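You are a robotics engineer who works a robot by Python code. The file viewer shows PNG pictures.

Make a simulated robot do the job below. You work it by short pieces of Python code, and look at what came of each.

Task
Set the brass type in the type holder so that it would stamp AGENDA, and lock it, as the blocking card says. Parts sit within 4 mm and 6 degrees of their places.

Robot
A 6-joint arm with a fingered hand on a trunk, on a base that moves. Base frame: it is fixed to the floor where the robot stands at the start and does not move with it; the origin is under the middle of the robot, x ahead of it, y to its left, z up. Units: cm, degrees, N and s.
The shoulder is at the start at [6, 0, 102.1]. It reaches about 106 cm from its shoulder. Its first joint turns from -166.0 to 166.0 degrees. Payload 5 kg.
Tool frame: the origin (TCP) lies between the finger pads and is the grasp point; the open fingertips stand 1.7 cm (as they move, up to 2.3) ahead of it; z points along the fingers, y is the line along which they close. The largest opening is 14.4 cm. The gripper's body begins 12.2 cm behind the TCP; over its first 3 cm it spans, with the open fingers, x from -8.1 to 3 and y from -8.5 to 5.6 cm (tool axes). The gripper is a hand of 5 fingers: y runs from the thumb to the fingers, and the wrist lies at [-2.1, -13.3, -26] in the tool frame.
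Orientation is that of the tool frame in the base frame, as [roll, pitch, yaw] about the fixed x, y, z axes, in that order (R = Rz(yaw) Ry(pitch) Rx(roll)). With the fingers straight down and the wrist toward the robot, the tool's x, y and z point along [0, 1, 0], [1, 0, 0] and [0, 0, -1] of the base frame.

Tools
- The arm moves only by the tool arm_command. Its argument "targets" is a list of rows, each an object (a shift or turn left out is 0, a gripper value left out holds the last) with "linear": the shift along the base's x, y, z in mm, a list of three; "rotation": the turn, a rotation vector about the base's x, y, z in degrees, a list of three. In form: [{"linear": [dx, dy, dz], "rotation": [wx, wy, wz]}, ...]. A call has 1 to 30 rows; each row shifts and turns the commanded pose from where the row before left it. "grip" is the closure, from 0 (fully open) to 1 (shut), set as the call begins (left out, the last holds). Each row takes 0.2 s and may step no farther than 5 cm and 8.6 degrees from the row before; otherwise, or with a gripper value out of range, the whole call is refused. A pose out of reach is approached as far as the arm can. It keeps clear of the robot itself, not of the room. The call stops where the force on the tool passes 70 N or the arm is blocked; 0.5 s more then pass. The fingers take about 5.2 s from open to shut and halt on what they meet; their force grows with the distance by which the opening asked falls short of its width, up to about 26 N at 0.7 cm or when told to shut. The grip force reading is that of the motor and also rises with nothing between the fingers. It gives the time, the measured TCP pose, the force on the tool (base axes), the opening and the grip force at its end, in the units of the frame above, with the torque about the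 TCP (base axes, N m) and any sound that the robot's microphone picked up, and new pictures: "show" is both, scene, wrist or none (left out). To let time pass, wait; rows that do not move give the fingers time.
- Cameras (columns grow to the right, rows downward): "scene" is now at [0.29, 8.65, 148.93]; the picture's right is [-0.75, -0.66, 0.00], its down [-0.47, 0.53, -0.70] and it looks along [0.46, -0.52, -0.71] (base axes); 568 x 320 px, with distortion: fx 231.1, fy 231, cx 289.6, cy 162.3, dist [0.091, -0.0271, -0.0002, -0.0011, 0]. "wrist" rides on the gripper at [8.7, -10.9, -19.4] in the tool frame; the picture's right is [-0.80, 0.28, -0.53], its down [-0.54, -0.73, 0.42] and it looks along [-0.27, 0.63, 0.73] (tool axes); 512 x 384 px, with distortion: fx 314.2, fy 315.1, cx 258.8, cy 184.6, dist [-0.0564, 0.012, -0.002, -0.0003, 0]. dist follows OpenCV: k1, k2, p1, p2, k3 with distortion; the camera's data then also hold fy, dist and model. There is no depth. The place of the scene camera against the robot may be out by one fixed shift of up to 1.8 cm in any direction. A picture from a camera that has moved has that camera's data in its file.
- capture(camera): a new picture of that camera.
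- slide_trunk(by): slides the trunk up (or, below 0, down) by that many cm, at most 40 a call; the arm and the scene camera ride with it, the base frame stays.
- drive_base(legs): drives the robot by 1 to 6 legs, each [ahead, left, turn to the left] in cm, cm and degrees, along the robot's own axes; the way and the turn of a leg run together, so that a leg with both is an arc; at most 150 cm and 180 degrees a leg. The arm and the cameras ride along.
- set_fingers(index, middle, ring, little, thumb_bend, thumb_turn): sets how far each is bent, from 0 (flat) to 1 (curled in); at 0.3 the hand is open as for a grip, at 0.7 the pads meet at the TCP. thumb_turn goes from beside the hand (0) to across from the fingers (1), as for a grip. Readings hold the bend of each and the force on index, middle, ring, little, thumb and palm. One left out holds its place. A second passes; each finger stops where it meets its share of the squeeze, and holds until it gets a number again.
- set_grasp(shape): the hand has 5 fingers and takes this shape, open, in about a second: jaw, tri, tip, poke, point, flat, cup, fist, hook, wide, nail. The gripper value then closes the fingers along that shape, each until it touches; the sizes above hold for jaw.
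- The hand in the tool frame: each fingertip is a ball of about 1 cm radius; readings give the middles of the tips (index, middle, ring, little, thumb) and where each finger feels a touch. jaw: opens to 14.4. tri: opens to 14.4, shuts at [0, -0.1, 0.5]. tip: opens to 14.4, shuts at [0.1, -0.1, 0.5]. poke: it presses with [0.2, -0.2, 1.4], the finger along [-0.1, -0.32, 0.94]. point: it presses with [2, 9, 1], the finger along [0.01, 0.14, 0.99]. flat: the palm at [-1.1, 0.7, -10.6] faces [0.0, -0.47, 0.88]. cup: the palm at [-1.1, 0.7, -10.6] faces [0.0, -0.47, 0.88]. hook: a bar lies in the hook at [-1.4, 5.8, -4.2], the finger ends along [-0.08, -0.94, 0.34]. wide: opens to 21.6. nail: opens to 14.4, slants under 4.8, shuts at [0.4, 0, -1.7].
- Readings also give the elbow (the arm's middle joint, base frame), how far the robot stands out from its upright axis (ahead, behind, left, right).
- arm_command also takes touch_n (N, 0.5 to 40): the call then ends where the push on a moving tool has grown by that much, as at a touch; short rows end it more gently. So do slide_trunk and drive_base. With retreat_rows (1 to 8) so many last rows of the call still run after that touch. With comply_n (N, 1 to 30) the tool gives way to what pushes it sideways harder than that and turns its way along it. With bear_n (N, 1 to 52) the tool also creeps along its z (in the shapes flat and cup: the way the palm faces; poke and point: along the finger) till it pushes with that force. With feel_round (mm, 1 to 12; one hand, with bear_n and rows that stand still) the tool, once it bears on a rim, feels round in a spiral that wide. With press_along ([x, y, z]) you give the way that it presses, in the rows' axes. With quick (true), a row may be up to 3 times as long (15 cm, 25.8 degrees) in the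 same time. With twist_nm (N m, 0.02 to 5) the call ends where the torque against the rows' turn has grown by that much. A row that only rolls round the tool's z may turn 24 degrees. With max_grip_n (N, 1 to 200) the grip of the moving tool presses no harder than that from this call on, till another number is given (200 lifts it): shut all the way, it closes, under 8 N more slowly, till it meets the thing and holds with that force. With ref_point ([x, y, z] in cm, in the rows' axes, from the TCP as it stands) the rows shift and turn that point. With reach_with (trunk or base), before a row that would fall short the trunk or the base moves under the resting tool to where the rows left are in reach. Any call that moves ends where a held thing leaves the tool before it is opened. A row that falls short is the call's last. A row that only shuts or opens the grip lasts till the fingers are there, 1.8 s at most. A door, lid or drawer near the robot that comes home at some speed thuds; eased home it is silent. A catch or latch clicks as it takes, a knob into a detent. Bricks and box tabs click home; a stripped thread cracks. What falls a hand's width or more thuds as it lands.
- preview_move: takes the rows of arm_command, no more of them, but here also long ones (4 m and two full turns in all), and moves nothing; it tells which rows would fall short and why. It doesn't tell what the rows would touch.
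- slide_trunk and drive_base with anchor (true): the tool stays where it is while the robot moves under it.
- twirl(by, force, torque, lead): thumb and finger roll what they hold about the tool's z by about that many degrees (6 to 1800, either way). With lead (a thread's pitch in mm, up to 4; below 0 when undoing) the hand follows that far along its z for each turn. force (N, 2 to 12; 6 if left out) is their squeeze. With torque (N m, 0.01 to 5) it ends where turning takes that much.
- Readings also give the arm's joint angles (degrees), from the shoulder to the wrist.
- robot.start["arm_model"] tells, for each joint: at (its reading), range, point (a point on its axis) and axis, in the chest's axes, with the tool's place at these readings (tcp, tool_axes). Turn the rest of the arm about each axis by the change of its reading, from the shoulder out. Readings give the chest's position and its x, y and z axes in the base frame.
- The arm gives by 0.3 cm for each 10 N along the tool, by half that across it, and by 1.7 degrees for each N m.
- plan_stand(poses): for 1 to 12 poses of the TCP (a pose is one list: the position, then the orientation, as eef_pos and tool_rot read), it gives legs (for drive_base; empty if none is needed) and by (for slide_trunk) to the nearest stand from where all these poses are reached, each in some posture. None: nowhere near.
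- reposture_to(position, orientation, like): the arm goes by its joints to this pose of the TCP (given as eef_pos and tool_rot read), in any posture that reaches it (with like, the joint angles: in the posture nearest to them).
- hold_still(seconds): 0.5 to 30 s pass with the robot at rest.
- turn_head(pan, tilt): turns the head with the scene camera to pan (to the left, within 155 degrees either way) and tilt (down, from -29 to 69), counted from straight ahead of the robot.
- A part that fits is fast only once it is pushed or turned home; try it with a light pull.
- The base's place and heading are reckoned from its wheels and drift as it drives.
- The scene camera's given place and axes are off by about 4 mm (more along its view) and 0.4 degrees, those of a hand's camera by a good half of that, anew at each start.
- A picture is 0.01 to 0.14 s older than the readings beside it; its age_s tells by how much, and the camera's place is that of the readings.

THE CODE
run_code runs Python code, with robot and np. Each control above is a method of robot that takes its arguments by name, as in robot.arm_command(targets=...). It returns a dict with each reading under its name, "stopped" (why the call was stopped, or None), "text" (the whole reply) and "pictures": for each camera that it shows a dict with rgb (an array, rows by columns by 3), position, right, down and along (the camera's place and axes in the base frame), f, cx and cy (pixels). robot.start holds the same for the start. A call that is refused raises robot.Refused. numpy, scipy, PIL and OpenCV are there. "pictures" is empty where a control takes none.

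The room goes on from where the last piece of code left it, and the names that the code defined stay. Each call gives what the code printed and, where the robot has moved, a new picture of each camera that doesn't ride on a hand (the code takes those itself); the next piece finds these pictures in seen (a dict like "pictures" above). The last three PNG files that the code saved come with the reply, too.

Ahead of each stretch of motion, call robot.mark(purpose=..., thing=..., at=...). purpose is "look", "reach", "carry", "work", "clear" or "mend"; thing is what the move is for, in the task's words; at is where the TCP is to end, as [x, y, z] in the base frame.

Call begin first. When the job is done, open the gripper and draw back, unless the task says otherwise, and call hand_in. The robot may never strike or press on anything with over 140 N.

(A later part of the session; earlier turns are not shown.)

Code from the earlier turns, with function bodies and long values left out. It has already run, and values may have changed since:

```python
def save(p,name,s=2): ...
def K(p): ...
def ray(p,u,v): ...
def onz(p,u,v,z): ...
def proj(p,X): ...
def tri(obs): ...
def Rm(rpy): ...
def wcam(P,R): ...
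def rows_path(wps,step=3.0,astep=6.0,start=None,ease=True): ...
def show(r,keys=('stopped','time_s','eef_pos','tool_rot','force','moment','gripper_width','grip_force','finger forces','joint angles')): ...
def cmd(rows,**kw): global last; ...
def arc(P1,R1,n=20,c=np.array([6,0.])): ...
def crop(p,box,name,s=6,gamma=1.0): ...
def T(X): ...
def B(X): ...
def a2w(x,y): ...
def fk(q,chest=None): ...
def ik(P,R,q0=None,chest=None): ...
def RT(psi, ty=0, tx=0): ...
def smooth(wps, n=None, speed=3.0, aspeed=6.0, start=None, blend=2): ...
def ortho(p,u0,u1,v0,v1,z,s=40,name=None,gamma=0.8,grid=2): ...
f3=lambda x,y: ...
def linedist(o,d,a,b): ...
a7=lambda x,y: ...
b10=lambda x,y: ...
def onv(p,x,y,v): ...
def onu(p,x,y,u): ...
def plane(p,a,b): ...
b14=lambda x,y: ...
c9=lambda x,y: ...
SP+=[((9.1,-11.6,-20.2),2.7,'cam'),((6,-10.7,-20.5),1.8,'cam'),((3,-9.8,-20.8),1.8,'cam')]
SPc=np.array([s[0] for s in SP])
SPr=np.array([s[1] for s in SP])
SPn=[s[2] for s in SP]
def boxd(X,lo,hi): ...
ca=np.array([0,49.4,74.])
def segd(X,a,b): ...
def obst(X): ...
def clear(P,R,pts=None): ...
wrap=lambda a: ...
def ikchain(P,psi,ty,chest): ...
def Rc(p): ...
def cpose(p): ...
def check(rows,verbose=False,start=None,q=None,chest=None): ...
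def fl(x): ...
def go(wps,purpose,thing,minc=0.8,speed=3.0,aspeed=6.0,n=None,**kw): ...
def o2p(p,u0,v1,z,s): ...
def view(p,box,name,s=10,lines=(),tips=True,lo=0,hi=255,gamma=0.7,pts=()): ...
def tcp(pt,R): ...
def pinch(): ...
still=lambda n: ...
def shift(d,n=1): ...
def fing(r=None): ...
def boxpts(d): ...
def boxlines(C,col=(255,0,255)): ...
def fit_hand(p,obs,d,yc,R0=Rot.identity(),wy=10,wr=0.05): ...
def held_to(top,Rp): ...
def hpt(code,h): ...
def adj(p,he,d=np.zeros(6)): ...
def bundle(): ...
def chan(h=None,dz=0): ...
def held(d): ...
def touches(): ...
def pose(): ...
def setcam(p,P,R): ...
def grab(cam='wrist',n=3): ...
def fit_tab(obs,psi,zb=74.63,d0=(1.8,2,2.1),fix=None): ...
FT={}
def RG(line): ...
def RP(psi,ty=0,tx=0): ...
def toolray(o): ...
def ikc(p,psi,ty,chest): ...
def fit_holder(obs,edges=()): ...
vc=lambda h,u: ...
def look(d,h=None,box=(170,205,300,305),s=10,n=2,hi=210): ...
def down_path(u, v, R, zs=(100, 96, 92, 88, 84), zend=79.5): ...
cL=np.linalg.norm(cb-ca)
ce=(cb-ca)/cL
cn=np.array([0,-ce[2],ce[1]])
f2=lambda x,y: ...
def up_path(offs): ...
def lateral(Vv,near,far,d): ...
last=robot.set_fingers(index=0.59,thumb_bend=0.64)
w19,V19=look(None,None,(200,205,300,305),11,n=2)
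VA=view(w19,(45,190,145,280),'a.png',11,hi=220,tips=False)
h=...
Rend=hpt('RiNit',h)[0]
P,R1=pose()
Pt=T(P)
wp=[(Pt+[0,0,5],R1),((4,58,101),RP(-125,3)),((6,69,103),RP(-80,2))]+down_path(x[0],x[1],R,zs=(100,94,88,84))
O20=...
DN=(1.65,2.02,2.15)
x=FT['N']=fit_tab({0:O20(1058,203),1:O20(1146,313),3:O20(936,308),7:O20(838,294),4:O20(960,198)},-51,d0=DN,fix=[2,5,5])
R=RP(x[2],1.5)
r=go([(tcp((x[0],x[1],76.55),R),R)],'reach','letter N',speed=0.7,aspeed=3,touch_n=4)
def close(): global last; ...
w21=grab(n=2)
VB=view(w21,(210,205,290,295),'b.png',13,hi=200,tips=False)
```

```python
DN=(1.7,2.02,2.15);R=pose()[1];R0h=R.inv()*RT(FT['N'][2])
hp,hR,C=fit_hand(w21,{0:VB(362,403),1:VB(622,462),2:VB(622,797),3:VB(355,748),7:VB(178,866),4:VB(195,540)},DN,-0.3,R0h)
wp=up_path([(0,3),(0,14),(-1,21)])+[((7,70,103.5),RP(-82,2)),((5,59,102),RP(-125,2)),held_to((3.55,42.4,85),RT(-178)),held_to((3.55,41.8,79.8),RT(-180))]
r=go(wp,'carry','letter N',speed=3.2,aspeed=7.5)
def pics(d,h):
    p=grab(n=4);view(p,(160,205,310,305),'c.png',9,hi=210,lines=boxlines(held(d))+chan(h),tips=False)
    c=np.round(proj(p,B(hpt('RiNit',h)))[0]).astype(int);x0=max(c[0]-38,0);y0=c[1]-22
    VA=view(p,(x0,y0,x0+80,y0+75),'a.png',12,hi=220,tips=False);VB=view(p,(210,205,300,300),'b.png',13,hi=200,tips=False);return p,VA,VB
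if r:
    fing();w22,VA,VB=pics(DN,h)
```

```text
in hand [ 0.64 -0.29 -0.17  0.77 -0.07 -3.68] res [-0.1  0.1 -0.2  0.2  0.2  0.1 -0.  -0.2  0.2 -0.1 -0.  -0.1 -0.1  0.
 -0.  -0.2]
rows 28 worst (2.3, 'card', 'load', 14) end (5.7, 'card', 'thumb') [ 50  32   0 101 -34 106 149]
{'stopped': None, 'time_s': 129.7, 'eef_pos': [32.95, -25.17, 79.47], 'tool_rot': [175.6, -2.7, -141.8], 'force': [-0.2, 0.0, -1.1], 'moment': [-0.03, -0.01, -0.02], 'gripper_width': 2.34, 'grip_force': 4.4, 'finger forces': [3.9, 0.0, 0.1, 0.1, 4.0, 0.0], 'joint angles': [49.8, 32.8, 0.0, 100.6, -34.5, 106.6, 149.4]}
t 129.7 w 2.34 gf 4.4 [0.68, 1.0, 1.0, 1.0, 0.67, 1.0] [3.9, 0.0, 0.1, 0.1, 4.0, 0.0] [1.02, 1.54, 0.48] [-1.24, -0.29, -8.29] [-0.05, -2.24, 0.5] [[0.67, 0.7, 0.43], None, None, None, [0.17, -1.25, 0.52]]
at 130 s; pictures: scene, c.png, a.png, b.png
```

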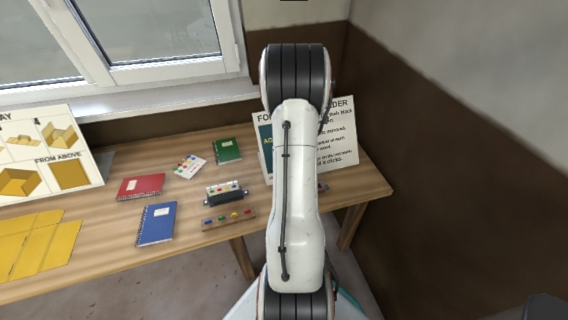

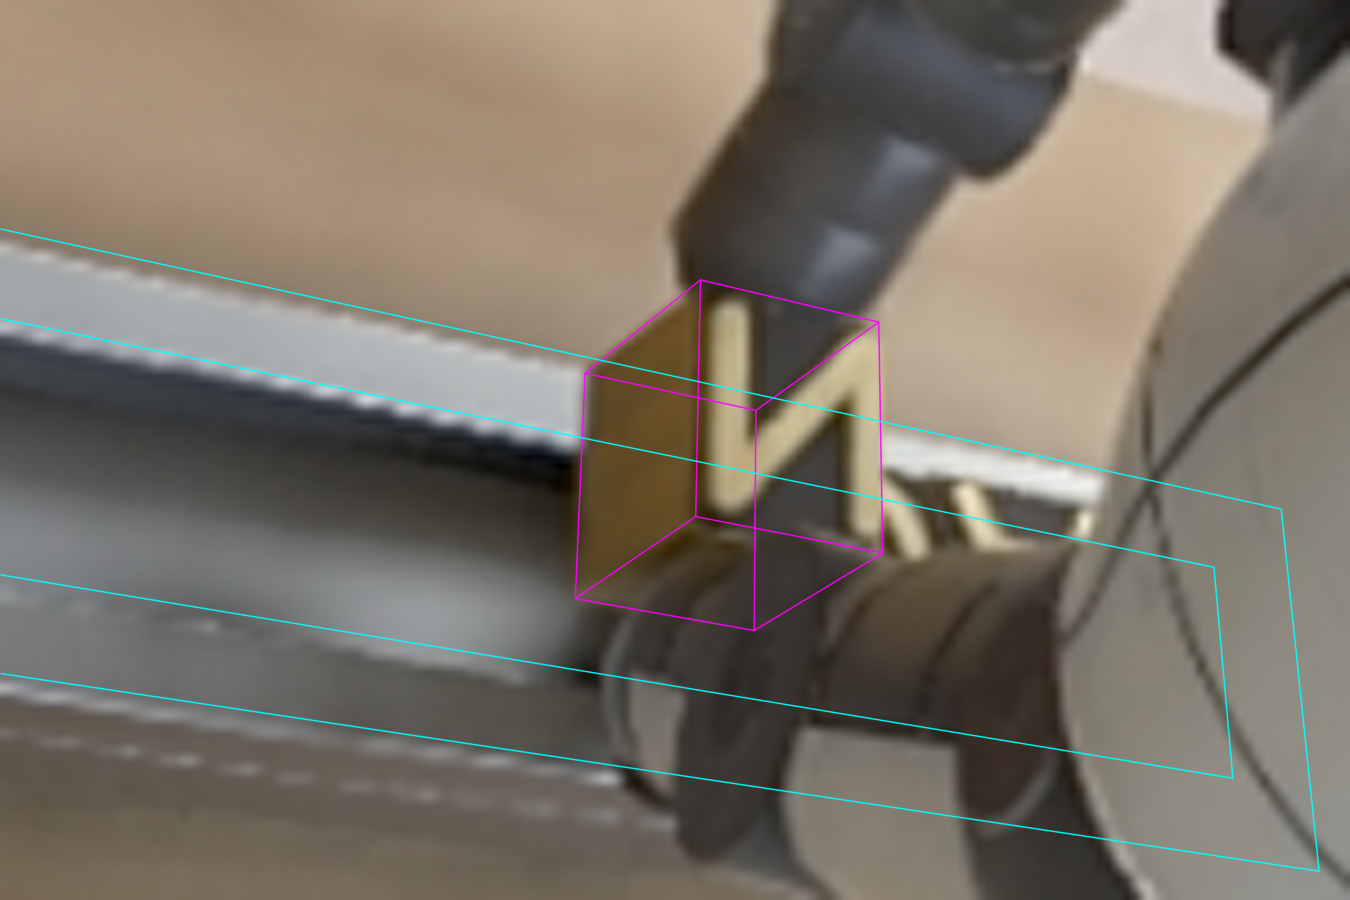

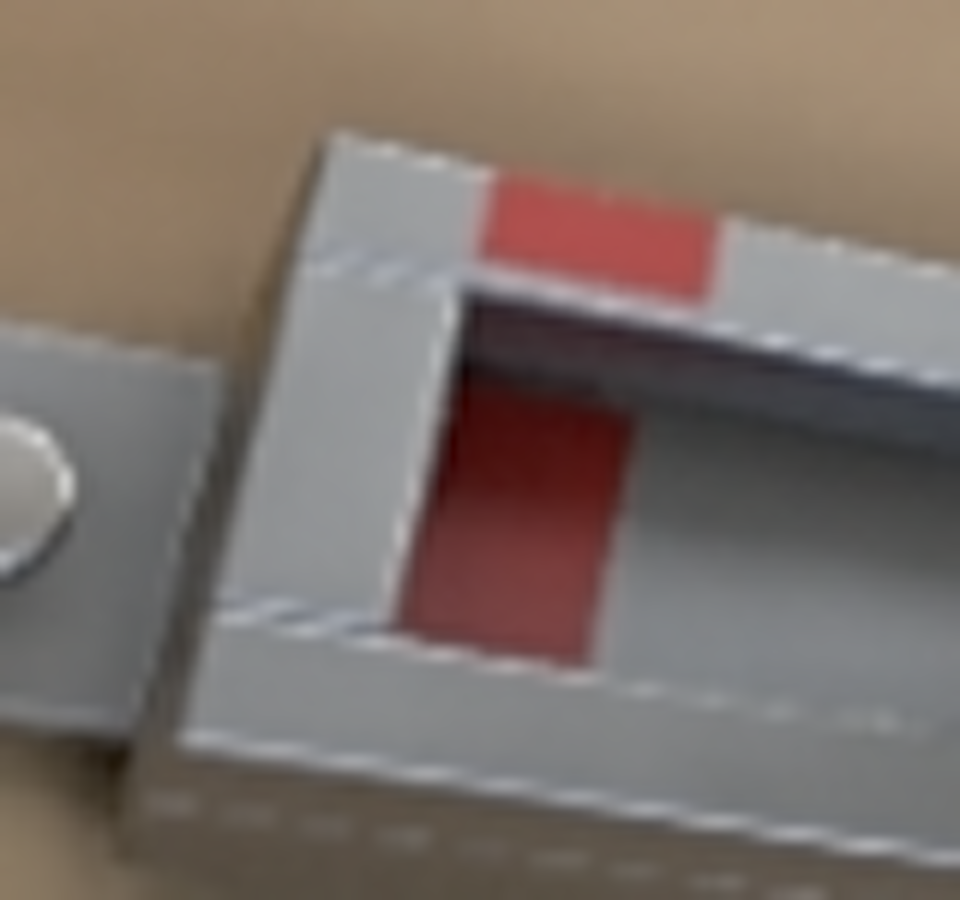

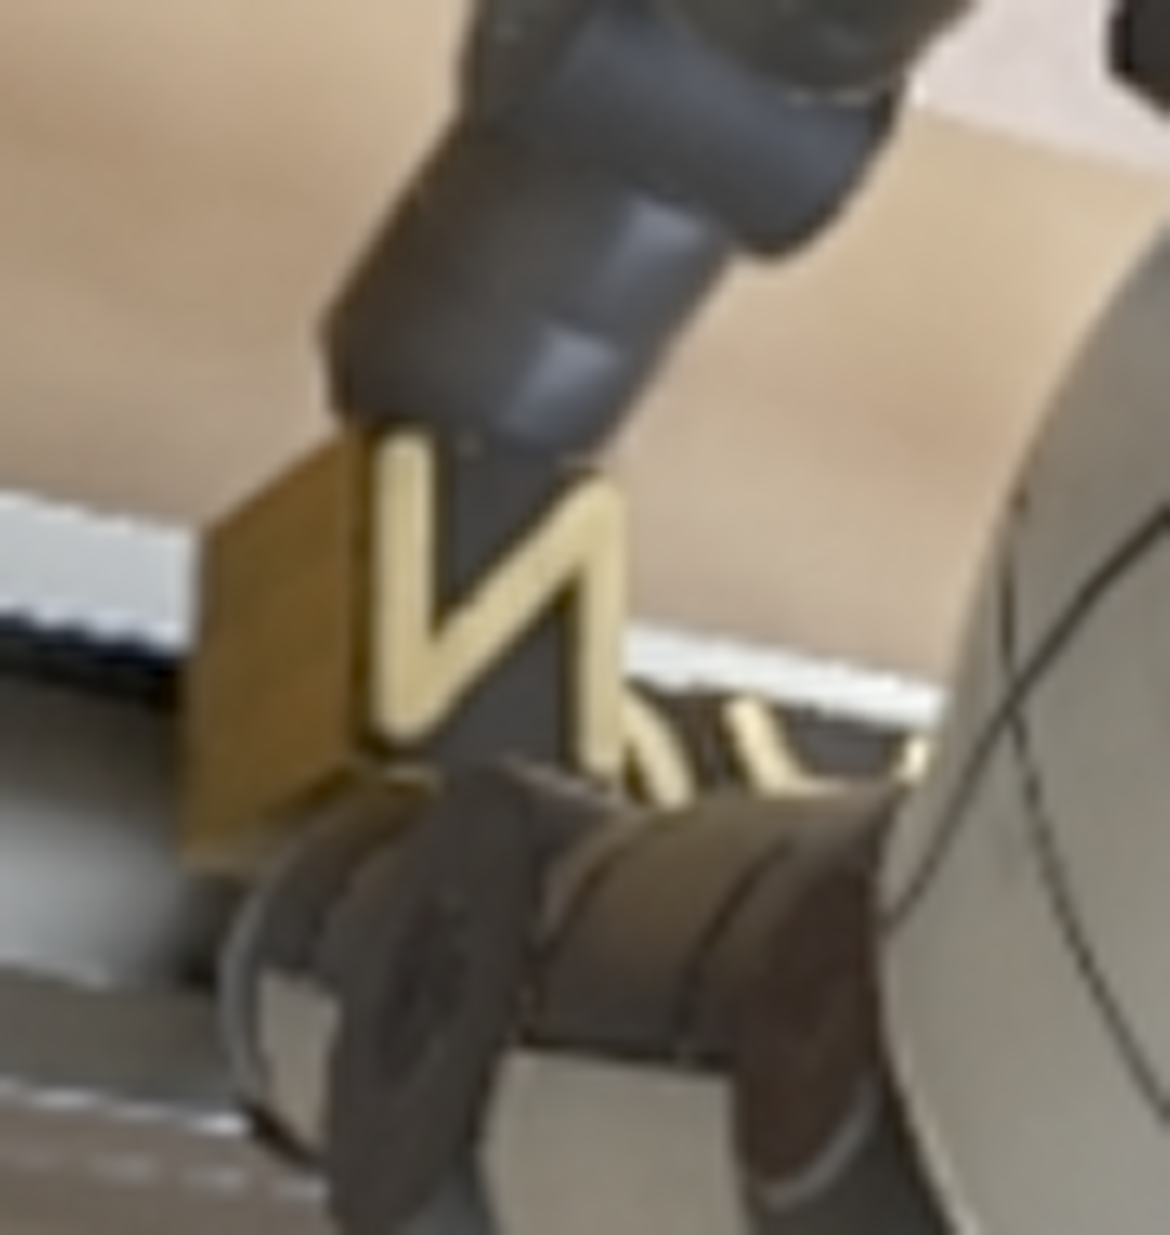

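```python
h=fit_holder([('RoNot',VA(330,125)),('RoFot',VA(175,743)),('RiNit',VA(465,293)),('RiFit',VA(395,628)),('RoFob',VA(115,848))],[('Nit',VB(170,652)),('Fit',VB(190,985)),('Not',VB(190,530)),('Fot',VB(240,1130)),('Not',VB(930,688))])
hp,hR,C=fit_hand(w22,{0:VB(362,410),1:VB(621,468),2:VB(622,801),3:VB(355,754),7:VB(178,868),4:VB(195,542)},DN,-0.32,hR)
dR=[hpt('RiNit',h)[0]-9.25,T(onz(*VB(708,685),77.37))[0]+1.6];print(dR,T(held(DN))[4:].mean(0))
uN=max(dR)+0.16+0.85
r=go([held_to((uN,vc(h,uN),79.3),RT(-180+h[2])),held_to((uN,vc(h,uN),77.98),RT(-180+h[2]))],'carry','letter N',speed=0.25,aspeed=1,touch_n=3);fing();touches();print(T(held(DN)).round(2)[[4,7]])
w23,V23=look(DN,h,(160,215,290,305),10,n=2)
```

```text
holder [ 4.2  41.78 -0.19] rms 0.37 LiNit [-3.25 40.73 76.38] LiFit [-3.24 42.87 76.38]
in hand [ 0.62 -0.3  -0.14 -0.37  0.25 -0.21] res [-0.  -0.1 -0.2  0.1  0.2  0.2 -0.  -0.1  0.2 -0.  -0.1 -0.1 -0.  -0.
  0.  -0. ]
[np.float64(2.393989570454412), np.float64(2.2862266332081034)] [ 3.53790988 41.51056658 77.43050866]
rows 9 worst (4.7, 'card', 'thumb', 8) end (4.7, 'card', 'thumb') [ 50  34   0 101 -33 103 151]
{'stopped': None, 'time_s': 131.6, 'eef_pos': [33.41, -25.31, 78.23], 'tool_rot': [176.8, -2.0, -141.9], 'force': [-1.1, -0.1, 0.9], 'moment': [-0.04, -0.04, -0.02], 'gripper_width': 2.34, 'grip_force': 5.1, 'finger forces': [4.4, 0.1, 0.0, 0.0, 5.5, 0.1], 'joint angles': [49.8, 33.7, 0.0, 100.9, -32.6, 103.4, 150.5]}
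t 131.6 w 2.34 gf 5.1 [0.68, 1.0, 1.0, 1.0, 0.67, 1.0] [4.4, 0.1, 0.0, 0.0, 5.5, 0.1] [1.02, 1.54, 0.48] [-1.24, -0.29, -8.29] [-0.05, -2.24, 0.5] [[0.72, 0.85, 0.32], None, None, None, [0.07, -1.47, 0.92]]
touch at [[3.12, 40.81, 77.98], None, None, None, [3.25, 43.17, 77.23]]
[[ 4.22 40.95 76.22]
 [ 4.23 42.97 76.23]]
at 132 s; pictures: scene, a.png, b.png
```

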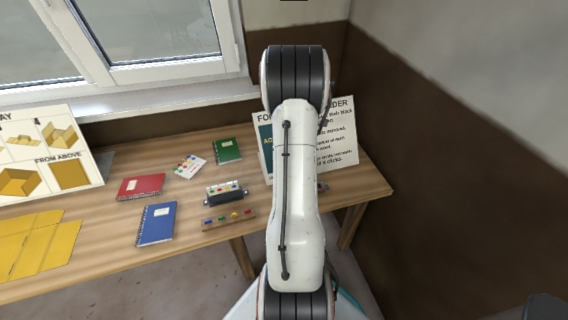

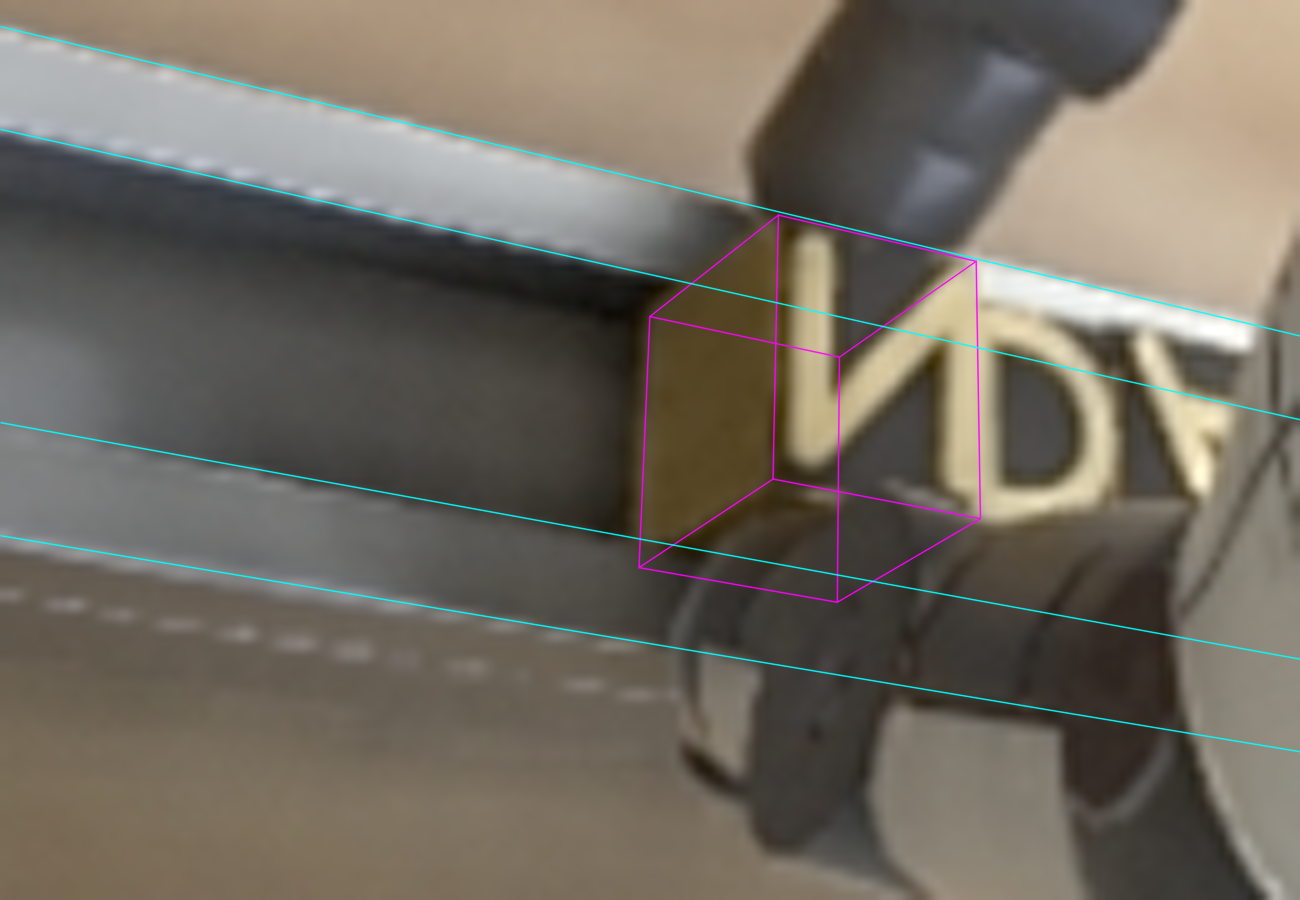

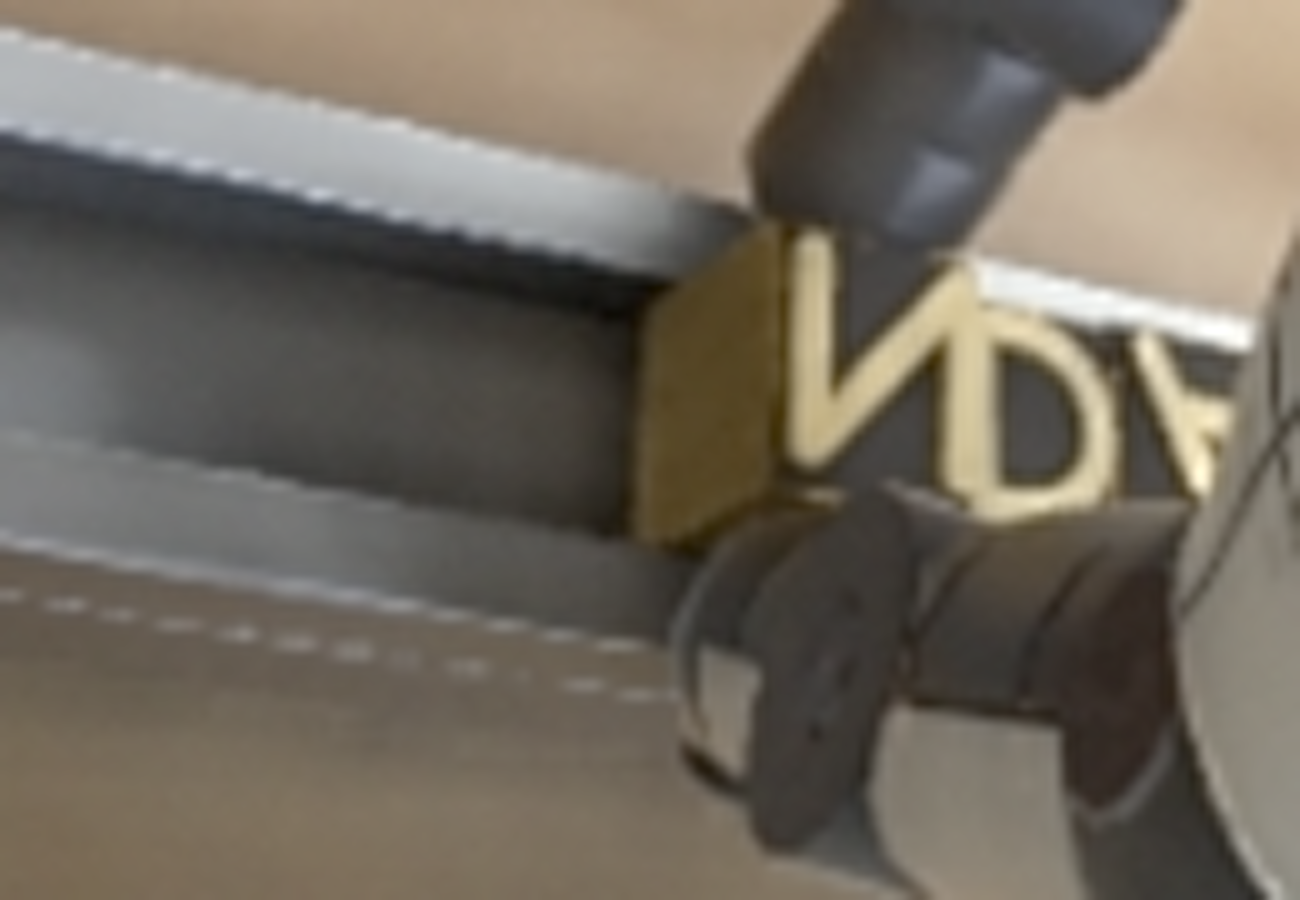

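```python
def release(thing,box=(200,205,300,305),**kw):
    global last
    robot.mark(purpose='clear',thing=thing,at=fl(pose()[0]))
    last=robot.set_fingers(**(kw or dict(index=0.59,thumb_bend=0.63)));fing();touches()
    p=grab(n=2);c=np.round(proj(p,B(hpt('RiNit',h)))[0]).astype(int);x0=min(max(c[0]-38,0),430);y0=min(c[1]-22,305)
    return p,view(p,(x0,y0,x0+80,y0+75),'a.png',12,hi=220,tips=False),view(p,box,'b.png',11,hi=210,tips=False)
w24,VA,VB=release('letter N')
```

```text
t 133.6 w 3.87 gf 0.7 [0.59, 1.0, 1.0, 1.0, 0.63, 1.0] [0.0, 0.0, 0.0, 0.0, 1.5, 0.0] [0.92, 3.02, 0.6] [-1.24, -0.29, -8.29] [0.01, -2.37, 0.42] [None, None, None, None, [0.06, -2.04, 1.41]]
touch at [None, None, None, None, [3.39, 43.67, 76.47]]
at 134 s; pictures: scene, a.png, b.png
```

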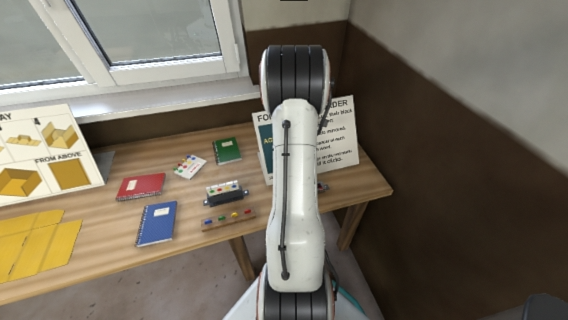

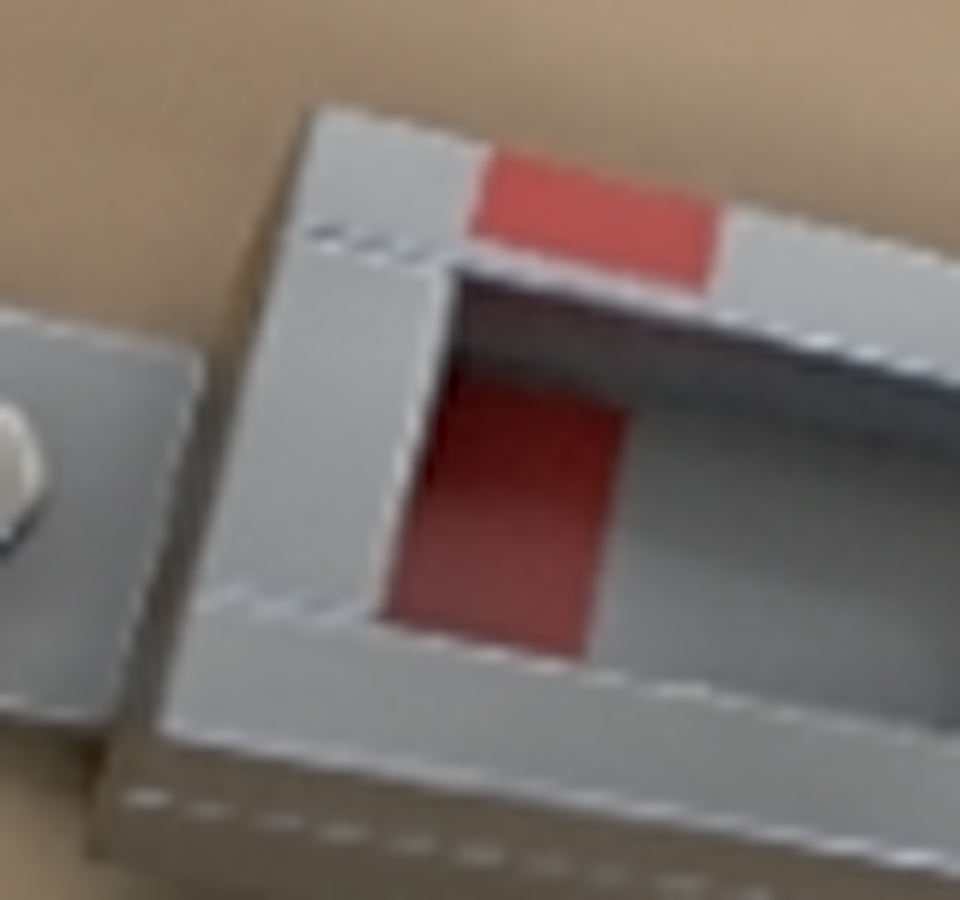

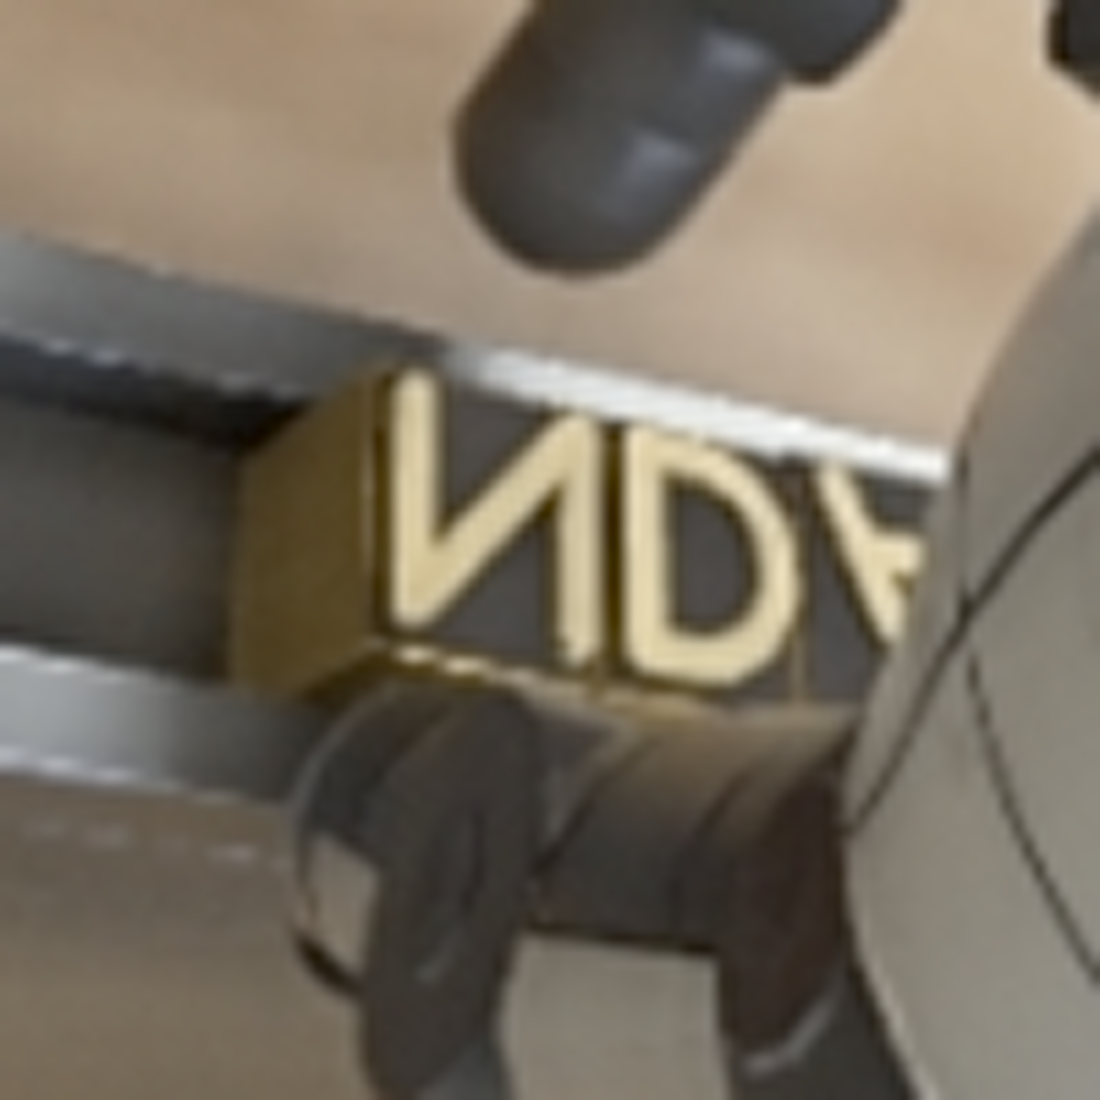

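```python
h=fit_holder([('RoNot',VA(318,98)),('RoFot',VA(155,742)),('RiNit',VA(457,277)),('RiFit',VA(380,618)),('RoFob',VA(90,852))],[('Nit',VB(290,400)),('Fit',VB(220,685)),('Not',VB(330,305)),('Fot',VB(260,797))])
Rend=hpt('RiNit',h)[0]
print([fl(T(onz(*VB(*xy),77.37))-[Rend,0,0]) for xy in[(378,360),(368,642),(598,686),(800,703)]],'foot',T(onz(*VB(240,455),75.2))[0]-Rend)
def obst(X):
    Y=np.stack([X[:,0],(X-ca)@ce,(X-ca)@cn],1)
    return {'card':boxd(Y,[-8.1,0,-.3],[33,cL,.2]),'strut':np.min([segd(X,[u,67.2-k,74.3],[u,61.9,92])-.2 for u in(0,23.7) for k in(0,2,4)],0),
      'sill':boxd(X,[-200,85.9,90.5],[-.6,95,92.55])-.4,'wall':91.6-X[:,1],'rwall':38.5-X[:,0],'other':boxd(X,[-34,42,74],[-17,52,84])}
for off in(.95,.5,0,-.5):
    LINE=(off,3.7,0.2);PIN=np.array([.93-off/2,0,.53])
    for k in('E','G'):
        x=FT[k];out=[]
        for ty in np.arange(-14,15,1.):
            R=RP(x[2],ty);c=clear(B(tcp((x[0],x[1],76.5),R)),R);out.append((c[0],float(ty),c[1],c[2]))
        out.sort(reverse=True);R=RP(x[2],out[0][1]);q,e=ik(B(tcp((x[0],x[1],76.5),R)),R,[26,53,0,68,-67,84,90]);print(off,k,out[:3],q.round(),round(e,1))
a,d=toolray((w21,305,200));print([(a+d*(xx-a[0])/d[0]).round(1) for xx in(-.4,-.8)])
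```

```text
holder [ 4.19 41.73  0.07] rms 0.44 LiNit [-3.26 40.65 76.38] LiFit [-3.26 42.79 76.38]
[[-7.55, 40.71, 77.37], [-7.53, 42.73, 77.37], [-9.3, 42.74, 77.37], [-10.95, 42.59, 77.37]] foot -7.538882987897679
0.95 E [(-1.0, -8.0, 'strut', 'curl'), (-1.0, -9.0, 'sill', 'cam'), (-1.1, -7.0, 'strut', 'curl')] [ 31.  68.   0.  41. -75. 119.  77.] 0.0
0.95 G [(1.2, 4.0, 'strut', 'palm'), (1.0, 5.0, 'strut', 'palm'), (1.0, 3.0, 'wall', 'cam')] [ 29.  69.   0.  38. -72. 116.  93.] 0.0
0.5 E [(-0.8, -7.0, 'strut', 'curl'), (-0.8, -8.0, 'strut', 'curl'), (-0.8, -9.0, 'sill', 'cam')] [ 30.  62.   0.  52. -70. 107.  81.] 0.0
0.5 G [(1.1, 2.0, 'strut', 'palm'), (1.1, 1.0, 'sill', 'cam'), (0.9, 3.0, 'strut', 'palm')] [ 29.  66.   0.  44. -71. 111.  91.] 0.0
0 E [(-0.0, -6.0, 'strut', 'curl'), (0.0, -7.0, 'strut', 'curl'), (0.0, -8.0, 'sill', 'cam')] [ 30.  56.   0.  62. -68.  96.  84.] 0.0
0 G [(0.9, 0.0, 'strut', 'curl'), (0.8, 1.0, 'strut', 'curl'), (0.8, -1.0, 'sill', 'cam')] [ 29.  63.   0.  50. -69. 104.  89.] 0.0
-0.5 E [(0.3, -11.0, 'sill', 'cam'), (0.2, -10.0, 'strut', 'curl'), (0.1, -9.0, 'strut', 'curl')] [ 30.  56.   0.  62. -67.  95.  75.] 0.0
-0.5 G [(0.8, -1.0, 'strut', 'curl'), (0.7, 0.0, 'strut', 'curl'), (0.7, -2.0, 'sill', 'cam')] [ 29.  59.   0.  57. -68.  96.  88.] 0.0
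[array([-0.4,  3.1, -4.5]), array([-0.8,  3.7, -3.8])]
at 134 s; pictures: none, as the robot has not moved
```

```python
SP0=list(SP)
def sethand(ext):
    global SPc,SPr,SPn
    S=[s for s in SP0 if s[2] not in('curl','cam','load','tip')]+[((9.0,-11.5,-20.1),2.3,'cam'),((6,-10.7,-20.5),1.8,'cam'),((3,-9.8,-20.8),1.8,'cam'),((.5,0,1.3),1.6,'load'),((.9,2.8,.8),1.2,'tip'),((0,-2.3,.7),1.3,'tip')]
    if ext: S+=[((x,5.5+t*9.5,-9.5+t*6.7),1.3,'ext') for x in(-1.4,-4,-6.8) for t in(0,.25,.5,.75,1)]
    else: S+=[((x,y,z+dz),1.25,'curl') for x,dz in((-1.4,0),(-3.9,-.4),(-6.2,-1.3)) for y,z in((3.1,-4.5),(.3,-6),(4.2,-7),(-.5,-8.4))]
    SPc=np.array([s[0] for s in S],float);SPr=np.array([s[1] for s in S]);SPn=[s[2] for s in S]
x=FT['E']
for ext in(0,1):
  sethand(ext)
  for off,mis,lz in[(.95,0,-.2),(.95,8,-.2),(.95,14,-.2),(0,0,-.2),(0,7,-.2),(0,0,-.5),(-.5,5,-.2)]:
    LINE=(off,3.7,lz);PIN=np.array([.93-off/2,-.3,.48]);out=[]
    for ty in np.arange(-20,10,1.):
        R=RP(x[2]+mis,ty);c=clear(B(tcp((x[0],x[1],76.5),R)),R);out.append((c[0],float(ty),c[1],c[2]))
    out.sort(reverse=True);print(ext,off,mis,lz,out[:4])
```

```text
0 0.95 0 -0.2 [(-0.3, -11.0, 'strut', 'curl'), (-0.4, -10.0, 'strut', 'curl'), (-0.4, -12.0, 'sill', 'cam'), (-0.6, -9.0, 'strut', 'curl')]
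0 0.95 8 -0.2 [(0.2, -9.0, 'strut', 'curl'), (0.1, -8.0, 'strut', 'curl'), (0.1, -10.0, 'sill', 'cam'), (0.0, -7.0, 'strut', 'curl')]
0 0.95 14 -0.2 [(0.8, -8.0, 'strut', 'curl'), (0.6, -7.0, 'strut', 'curl'), (0.5, -9.0, 'sill', 'cam'), (0.4, -6.0, 'strut', 'curl')]
0 0 0 -0.2 [(0.6, -11.0, 'sill', 'cam'), (0.5, -10.0, 'strut', 'curl'), (0.4, -9.0, 'strut', 'curl'), (0.3, -12.0, 'sill', 'cam')]
0 0 7 -0.2 [(0.7, -11.0, 'strut', 'curl'), (0.7, -12.0, 'sill', 'cam'), (0.6, -10.0, 'strut', 'curl'), (0.4, -9.0, 'strut', 'curl')]
0 0 0 -0.5 [(0.8, -13.0, 'sill', 'cam'), (0.7, -12.0, 'strut', 'curl'), (0.5, -11.0, 'strut', 'curl'), (0.5, -14.0, 'sill', 'cam')]
0 -0.5 5 -0.2 [(1.1, -13.0, 'strut', 'curl'), (1.0, -12.0, 'strut', 'curl'), (1.0, -14.0, 'sill', 'cam'), (0.8, -11.0, 'strut', 'curl')]
1 0.95 0 -0.2 [(0.4, -8.0, 'strut', 'palm'), (0.4, -9.0, 'sill', 'cam'), (0.3, -7.0, 'strut', 'palm'), (0.1, -6.0, 'strut', 'palm')]
1 0.95 8 -0.2 [(1.0, -6.0, 'strut', 'palm'), (0.9, -7.0, 'sill', 'cam'), (0.7, -5.0, 'strut', 'palm'), (0.6, -8.0, 'sill', 'cam')]
1 0.95 14 -0.2 [(1.2, -6.0, 'strut', 'palm'), (1.2, -7.0, 'sill', 'cam'), (0.9, -5.0, 'strut', 'palm'), (0.8, -8.0, 'sill', 'cam')]
1 0 0 -0.2 [(1.2, -8.0, 'card', 'palm'), (1.2, -9.0, 'sill', 'cam'), (1.0, -7.0, 'strut', 'palm'), (0.9, -10.0, 'sill', 'cam')]
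1 0 7 -0.2 [(1.3, -10.0, 'card', 'palm'), (1.1, -9.0, 'card', 'palm'), (1.0, -11.0, 'sill', 'cam'), (0.9, -8.0, 'card', 'palm')]
1 0 0 -0.5 [(1.3, -10.0, 'card', 'palm'), (1.3, -11.0, 'sill', 'cam'), (1.1, -9.0, 'card', 'palm'), (1.0, -12.0, 'sill', 'cam')]
1 -0.5 5 -0.2 [(1.4, -13.0, 'sill', 'cam'), (1.2, -12.0, 'card', 'palm'), (1.0, -14.0, 'sill', 'cam'), (0.9, -11.0, 'card', 'palm')]
at 134 s; pictures: none, as the robot has not moved
```

```python
sethand(0);LINE=(.95,3.7,-.15);PIN=np.array([.45,-.15,.48])
P,R1=pose();Pt=T(P)
r=go([(Pt+[0,0,5],R1),((2,58,101),RP(-135,0)),((0,69,103.5),RP(-100,-4)),((-.8,74,103),RP(-89,-6))],'reach','letter E',speed=3.3,aspeed=7.5)
if r:
    last=robot.set_fingers(middle=0.05,ring=0.05,little=0.05);print(last['bend'],last['fingertips'])
    w25=grab(n=2);crop(w25,(0,0,512,384),'w.png',3,0.7);print(w25['sd'])
```

```text
rows 18 worst (1.9, 'wall', 'cam', 17) end (1.9, 'wall', 'cam') [  31   63    0   12 -102  153   26]
NOT MOVED would fall short: row 17, 18 (row 17: the arm is stretched; short by 1.1 cm and 2.0 degrees; the last pose is in reach with the trunk moved by 5.0 cm; with reach_with the robot looks for a place from which the rows are in reach)
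at 134 s; pictures: scene
```

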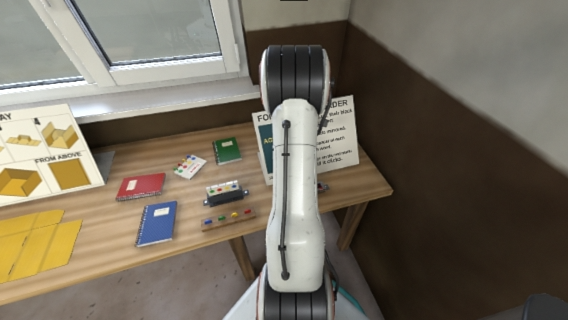

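```python
def reachd(P,R,dz=0):
    sh=np.array(last['chest position'])+[6,0,dz];return np.linalg.norm(np.array(P)+R.apply([-2.1,-13.3,-26])-sh)
def plan_out(u,v,psi,ty,zs=(77.7,79,81,84,87,90,93,96,99),lim=(.4,.9,3),du=0):
    cur=np.array([0,ty,0.]);out=[];z0=76.5
    for i,z in enumerate(zs):
        k=min((z-z0)/3,1);z0=z;bestc=None
        for a in np.arange(-2,2.1,.5)*k:
            if i<len(lim) and cur[0]+a>lim[i]+1e-6: continue
            for b in np.arange(-4,4.1,2)*k:
                for c in ((0,) if i<2 else(-4,0,4)):
                    n=cur+[a,b,c];R=RP(psi+n[2],n[1]);P=B(tcp((u,v+n[0],z),R));cl=clear(P,R);rd=reachd(P,R)
                    sc=min(cl[0],2.6)-.04*abs(a)-.015*abs(b)-.01*abs(c)-.02*abs(n[0])-.5*max(rd-73.5,0)
                    if bestc is None or sc>bestc[0]:bestc=(sc,n,cl,rd)
        cur=bestc[1];R=RP(psi+cur[2],cur[1]);out.append((tcp((u,v+cur[0],z),R),R));print(z,cur.round(1),bestc[2],round(bestc[3],1))
    return out
sethand(1);x=FT['E'];psiE=x[2]+9
R=RP(psiE,-6.5);print(clear(B(tcp((x[0],x[1],76.5),R)),R))
outE=plan_out(x[0],x[1],psiE,-6.5)
```

```text
(1.0, 'sill', 'cam')
77.7 [ 0.2 -8.1  0. ] (1.7, 'sill', 'cam') 72.2
79 [ 0.8 -9.8  0. ] (1.9, 'card', 'palm') 73.7
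81 [ 2.2 -8.5  4. ] (1.8, 'card', 'palm') 73.6
84 [ 4.2 -4.5  8. ] (2.0, 'card', 'palm') 73.2
87 [ 5.7 -0.5 12. ] (2.7, 'wall', 'cam') 72.5
90 [ 5.7 -0.5 12. ] (2.7, 'card', 'ext') 73.0
93 [ 5.7 -0.5 16. ] (3.5, 'wall', 'cam') 72.9
96 [ 5.2 -0.5 16. ] (3.3, 'card', 'ext') 73.2
99 [ 4.2 -0.5 16. ] (4.4, 'card', 'ext') 73.1
at 134 s; pictures: none, as the robot has not moved
```

```python
sethand(0)
P,R1=pose();Pt=T(P)
r=go([(Pt+[0,0,5],R1),((2,58,101),RP(-130,0)),((0,69,103.3),RP(-90,0)),(outE[-1][0]+[0,-1.2,2],outE[-1][1])],'reach','letter E',speed=3.3,aspeed=7.5)
if r:
    last=robot.set_fingers(middle=0.05,ring=0.05,little=0.05);print(last['bend'],last['fingertips'],last['force'])
    w25=grab(n=1);crop(w25,(0,0,512,384),'w.png',3,0.7)
```

```text
rows 19 worst (2.1, 'card', 'load', 12) end (6.2, 'wall', 'cam') [ 32  42   0  50 -69 108  56]
{'stopped': None, 'time_s': 137.9, 'eef_pos': [62.21, -40.48, 101.38], 'tool_rot': [-178.1, 1.0, -31.3], 'force': [-0.7, -0.8, -0.3], 'moment': [-0.01, -0.01, -0.01], 'gripper_width': 3.98, 'grip_force': 0.1, 'finger forces': [0.0, 0.0, 0.1, 0.0, 0.1, 0.0], 'joint angles': [31.9, 42.2, 0.0, 50.0, -69.4, 107.4, 55.9]}
[0.59, 0.86, 0.89, 0.91, 0.62, 1.0] [[0.92, 3.02, 0.6], [-1.43, 0.38, -5.42], [-3.78, -0.4, -6.49], [-5.58, -0.86, -7.6], [0.0, -2.41, 0.38]] [-0.5, -1.1, 0.2]
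at 140 s; pictures: scene, w.png
```

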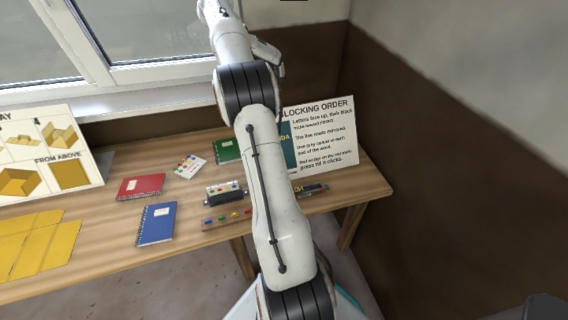

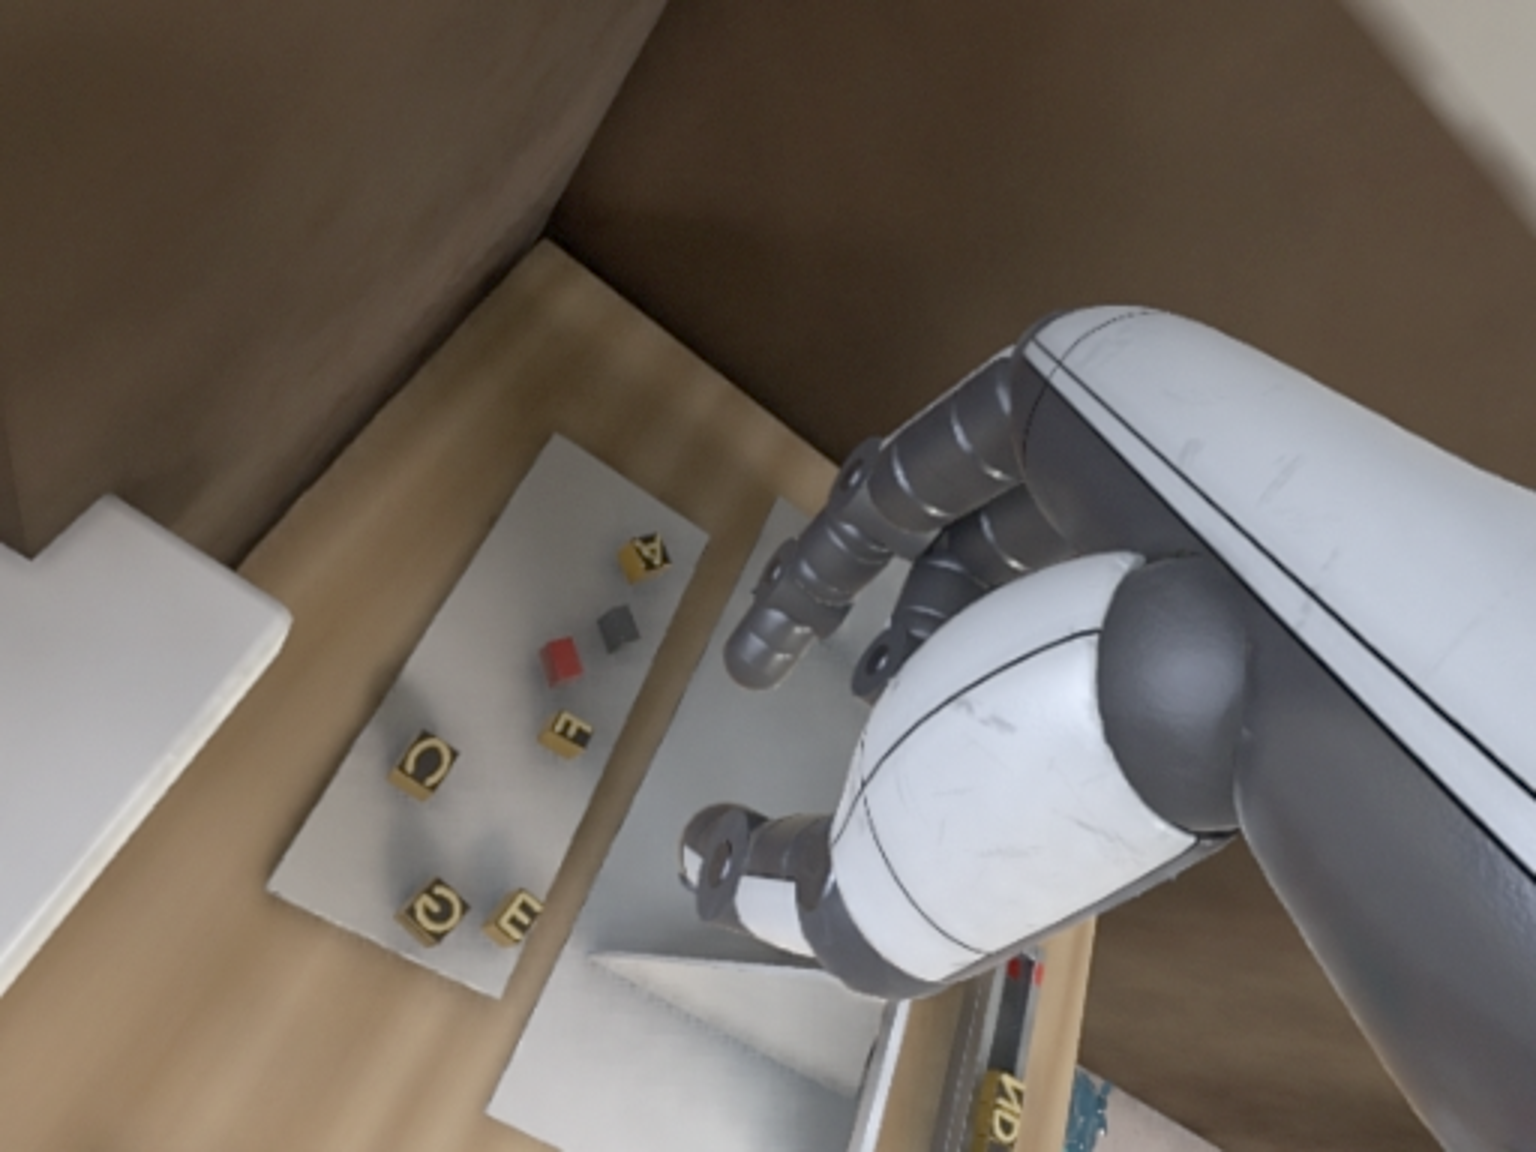

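```python
last=robot.hold_still(seconds=3);print(last['time_s'],last['bend'],last['fingertips'])
```

```text
143.0 [0.59, 0.5, 0.61, 0.7, 0.63, 1.0] [[0.92, 3.02, 0.6], [-1.54, 5.61, -1.52], [-3.82, 4.01, -2.28], [-5.76, 2.8, -4.12], [0.0, -2.41, 0.38]]
at 143 s; pictures: scene
```

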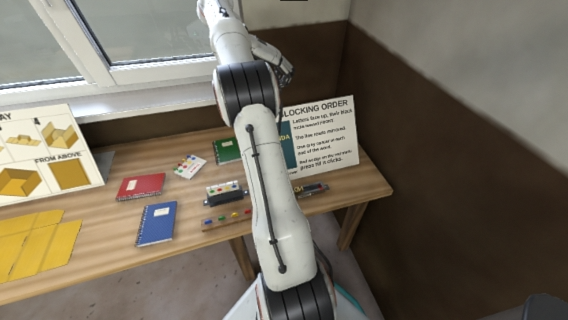

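```python
wp=outE[::-1]
sethand(0);check(smooth([(B(p),R_) for p,R_ in wp[:6]],speed=1.2))
sethand(1)
r=go(wp[:6],'reach','letter E',speed=1.0,aspeed=2);print(last['bend'],last['fingertips'])
if r and not r['stopped'] and max(last['bend'][1:4])<0.5:
    r=go(wp[6:8],'reach','letter E',speed=0.5,aspeed=1.5,touch_n=5);print(last['bend'],last['fingertips'])
w25=grab(n=2);crop(w25,(0,0,512,384),'w.png',2,0.7);print(w25['sd'],pinch());ortho(w25,-7,9,66,80,76.8,80,'a.png',0.7,1);O25=o2p(w25,-7,80,76.8,80)
```

```text
rows 17 worst (2.0, 'card', 'palm', 16) end (2.0, 'card', 'palm') [ 32  58   0  47 -68 104  70]
rows 20 worst (2.0, 'card', 'palm', 19) end (2.0, 'card', 'palm') [ 32  58   0  47 -68 104  70]
{'stopped': None, 'time_s': 147.5, 'eef_pos': [63.38, -41.14, 84.3], 'tool_rot': [-178.6, 4.6, -39.3], 'force': [0.9, -0.2, 0.5], 'moment': [0.02, 0.03, 0.0], 'gripper_width': 3.71, 'grip_force': 0.0, 'finger forces': [0.1, 0.0, 0.0, 0.1, 0.0, 0.1], 'joint angles': [31.8, 57.4, 0.0, 47.6, -67.2, 103.5, 69.8]}
[0.59, 0.18, 0.22, 0.31, 0.64, 1.0] [[0.92, 3.02, 0.6], [-1.47, 11.33, -0.72], [-4.3, 9.93, -1.41], [-6.74, 8.12, -3.55], [0.11, -2.24, 0.18]]
rows 14 worst (1.8, 'card', 'palm', 3) end (1.9, 'card', 'palm') [ 32  63   0  45 -70 112  71]
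{'stopped': None, 'time_s': 150.8, 'eef_pos': [60.48, -39.47, 79.67], 'tool_rot': [-179.8, 9.8, -47.7], 'force': [0.3, -0.1, -0.6], 'moment': [-0.02, 0.0, 0.0], 'gripper_width': 3.82, 'grip_force': 0.1, 'finger forces': [0.0, 0.1, 0.1, 0.0, 0.0, 0.0], 'joint angles': [32.1, 62.6, 0.0, 45.5, -69.5, 112.0, 70.6]}
[0.59, 0.05, 0.05, 0.07, 0.43, 1.0] [[0.92, 3.02, 0.6], [-1.51, 14.06, -1.81], [-4.55, 13.09, -2.55], [-7.35, 10.33, -4.63], [0.03, -2.29, 0.28]]
3.0487797260284424 [-0.4  72.56 79.13]
at 151 s; pictures: scene, w.png, a.png
```

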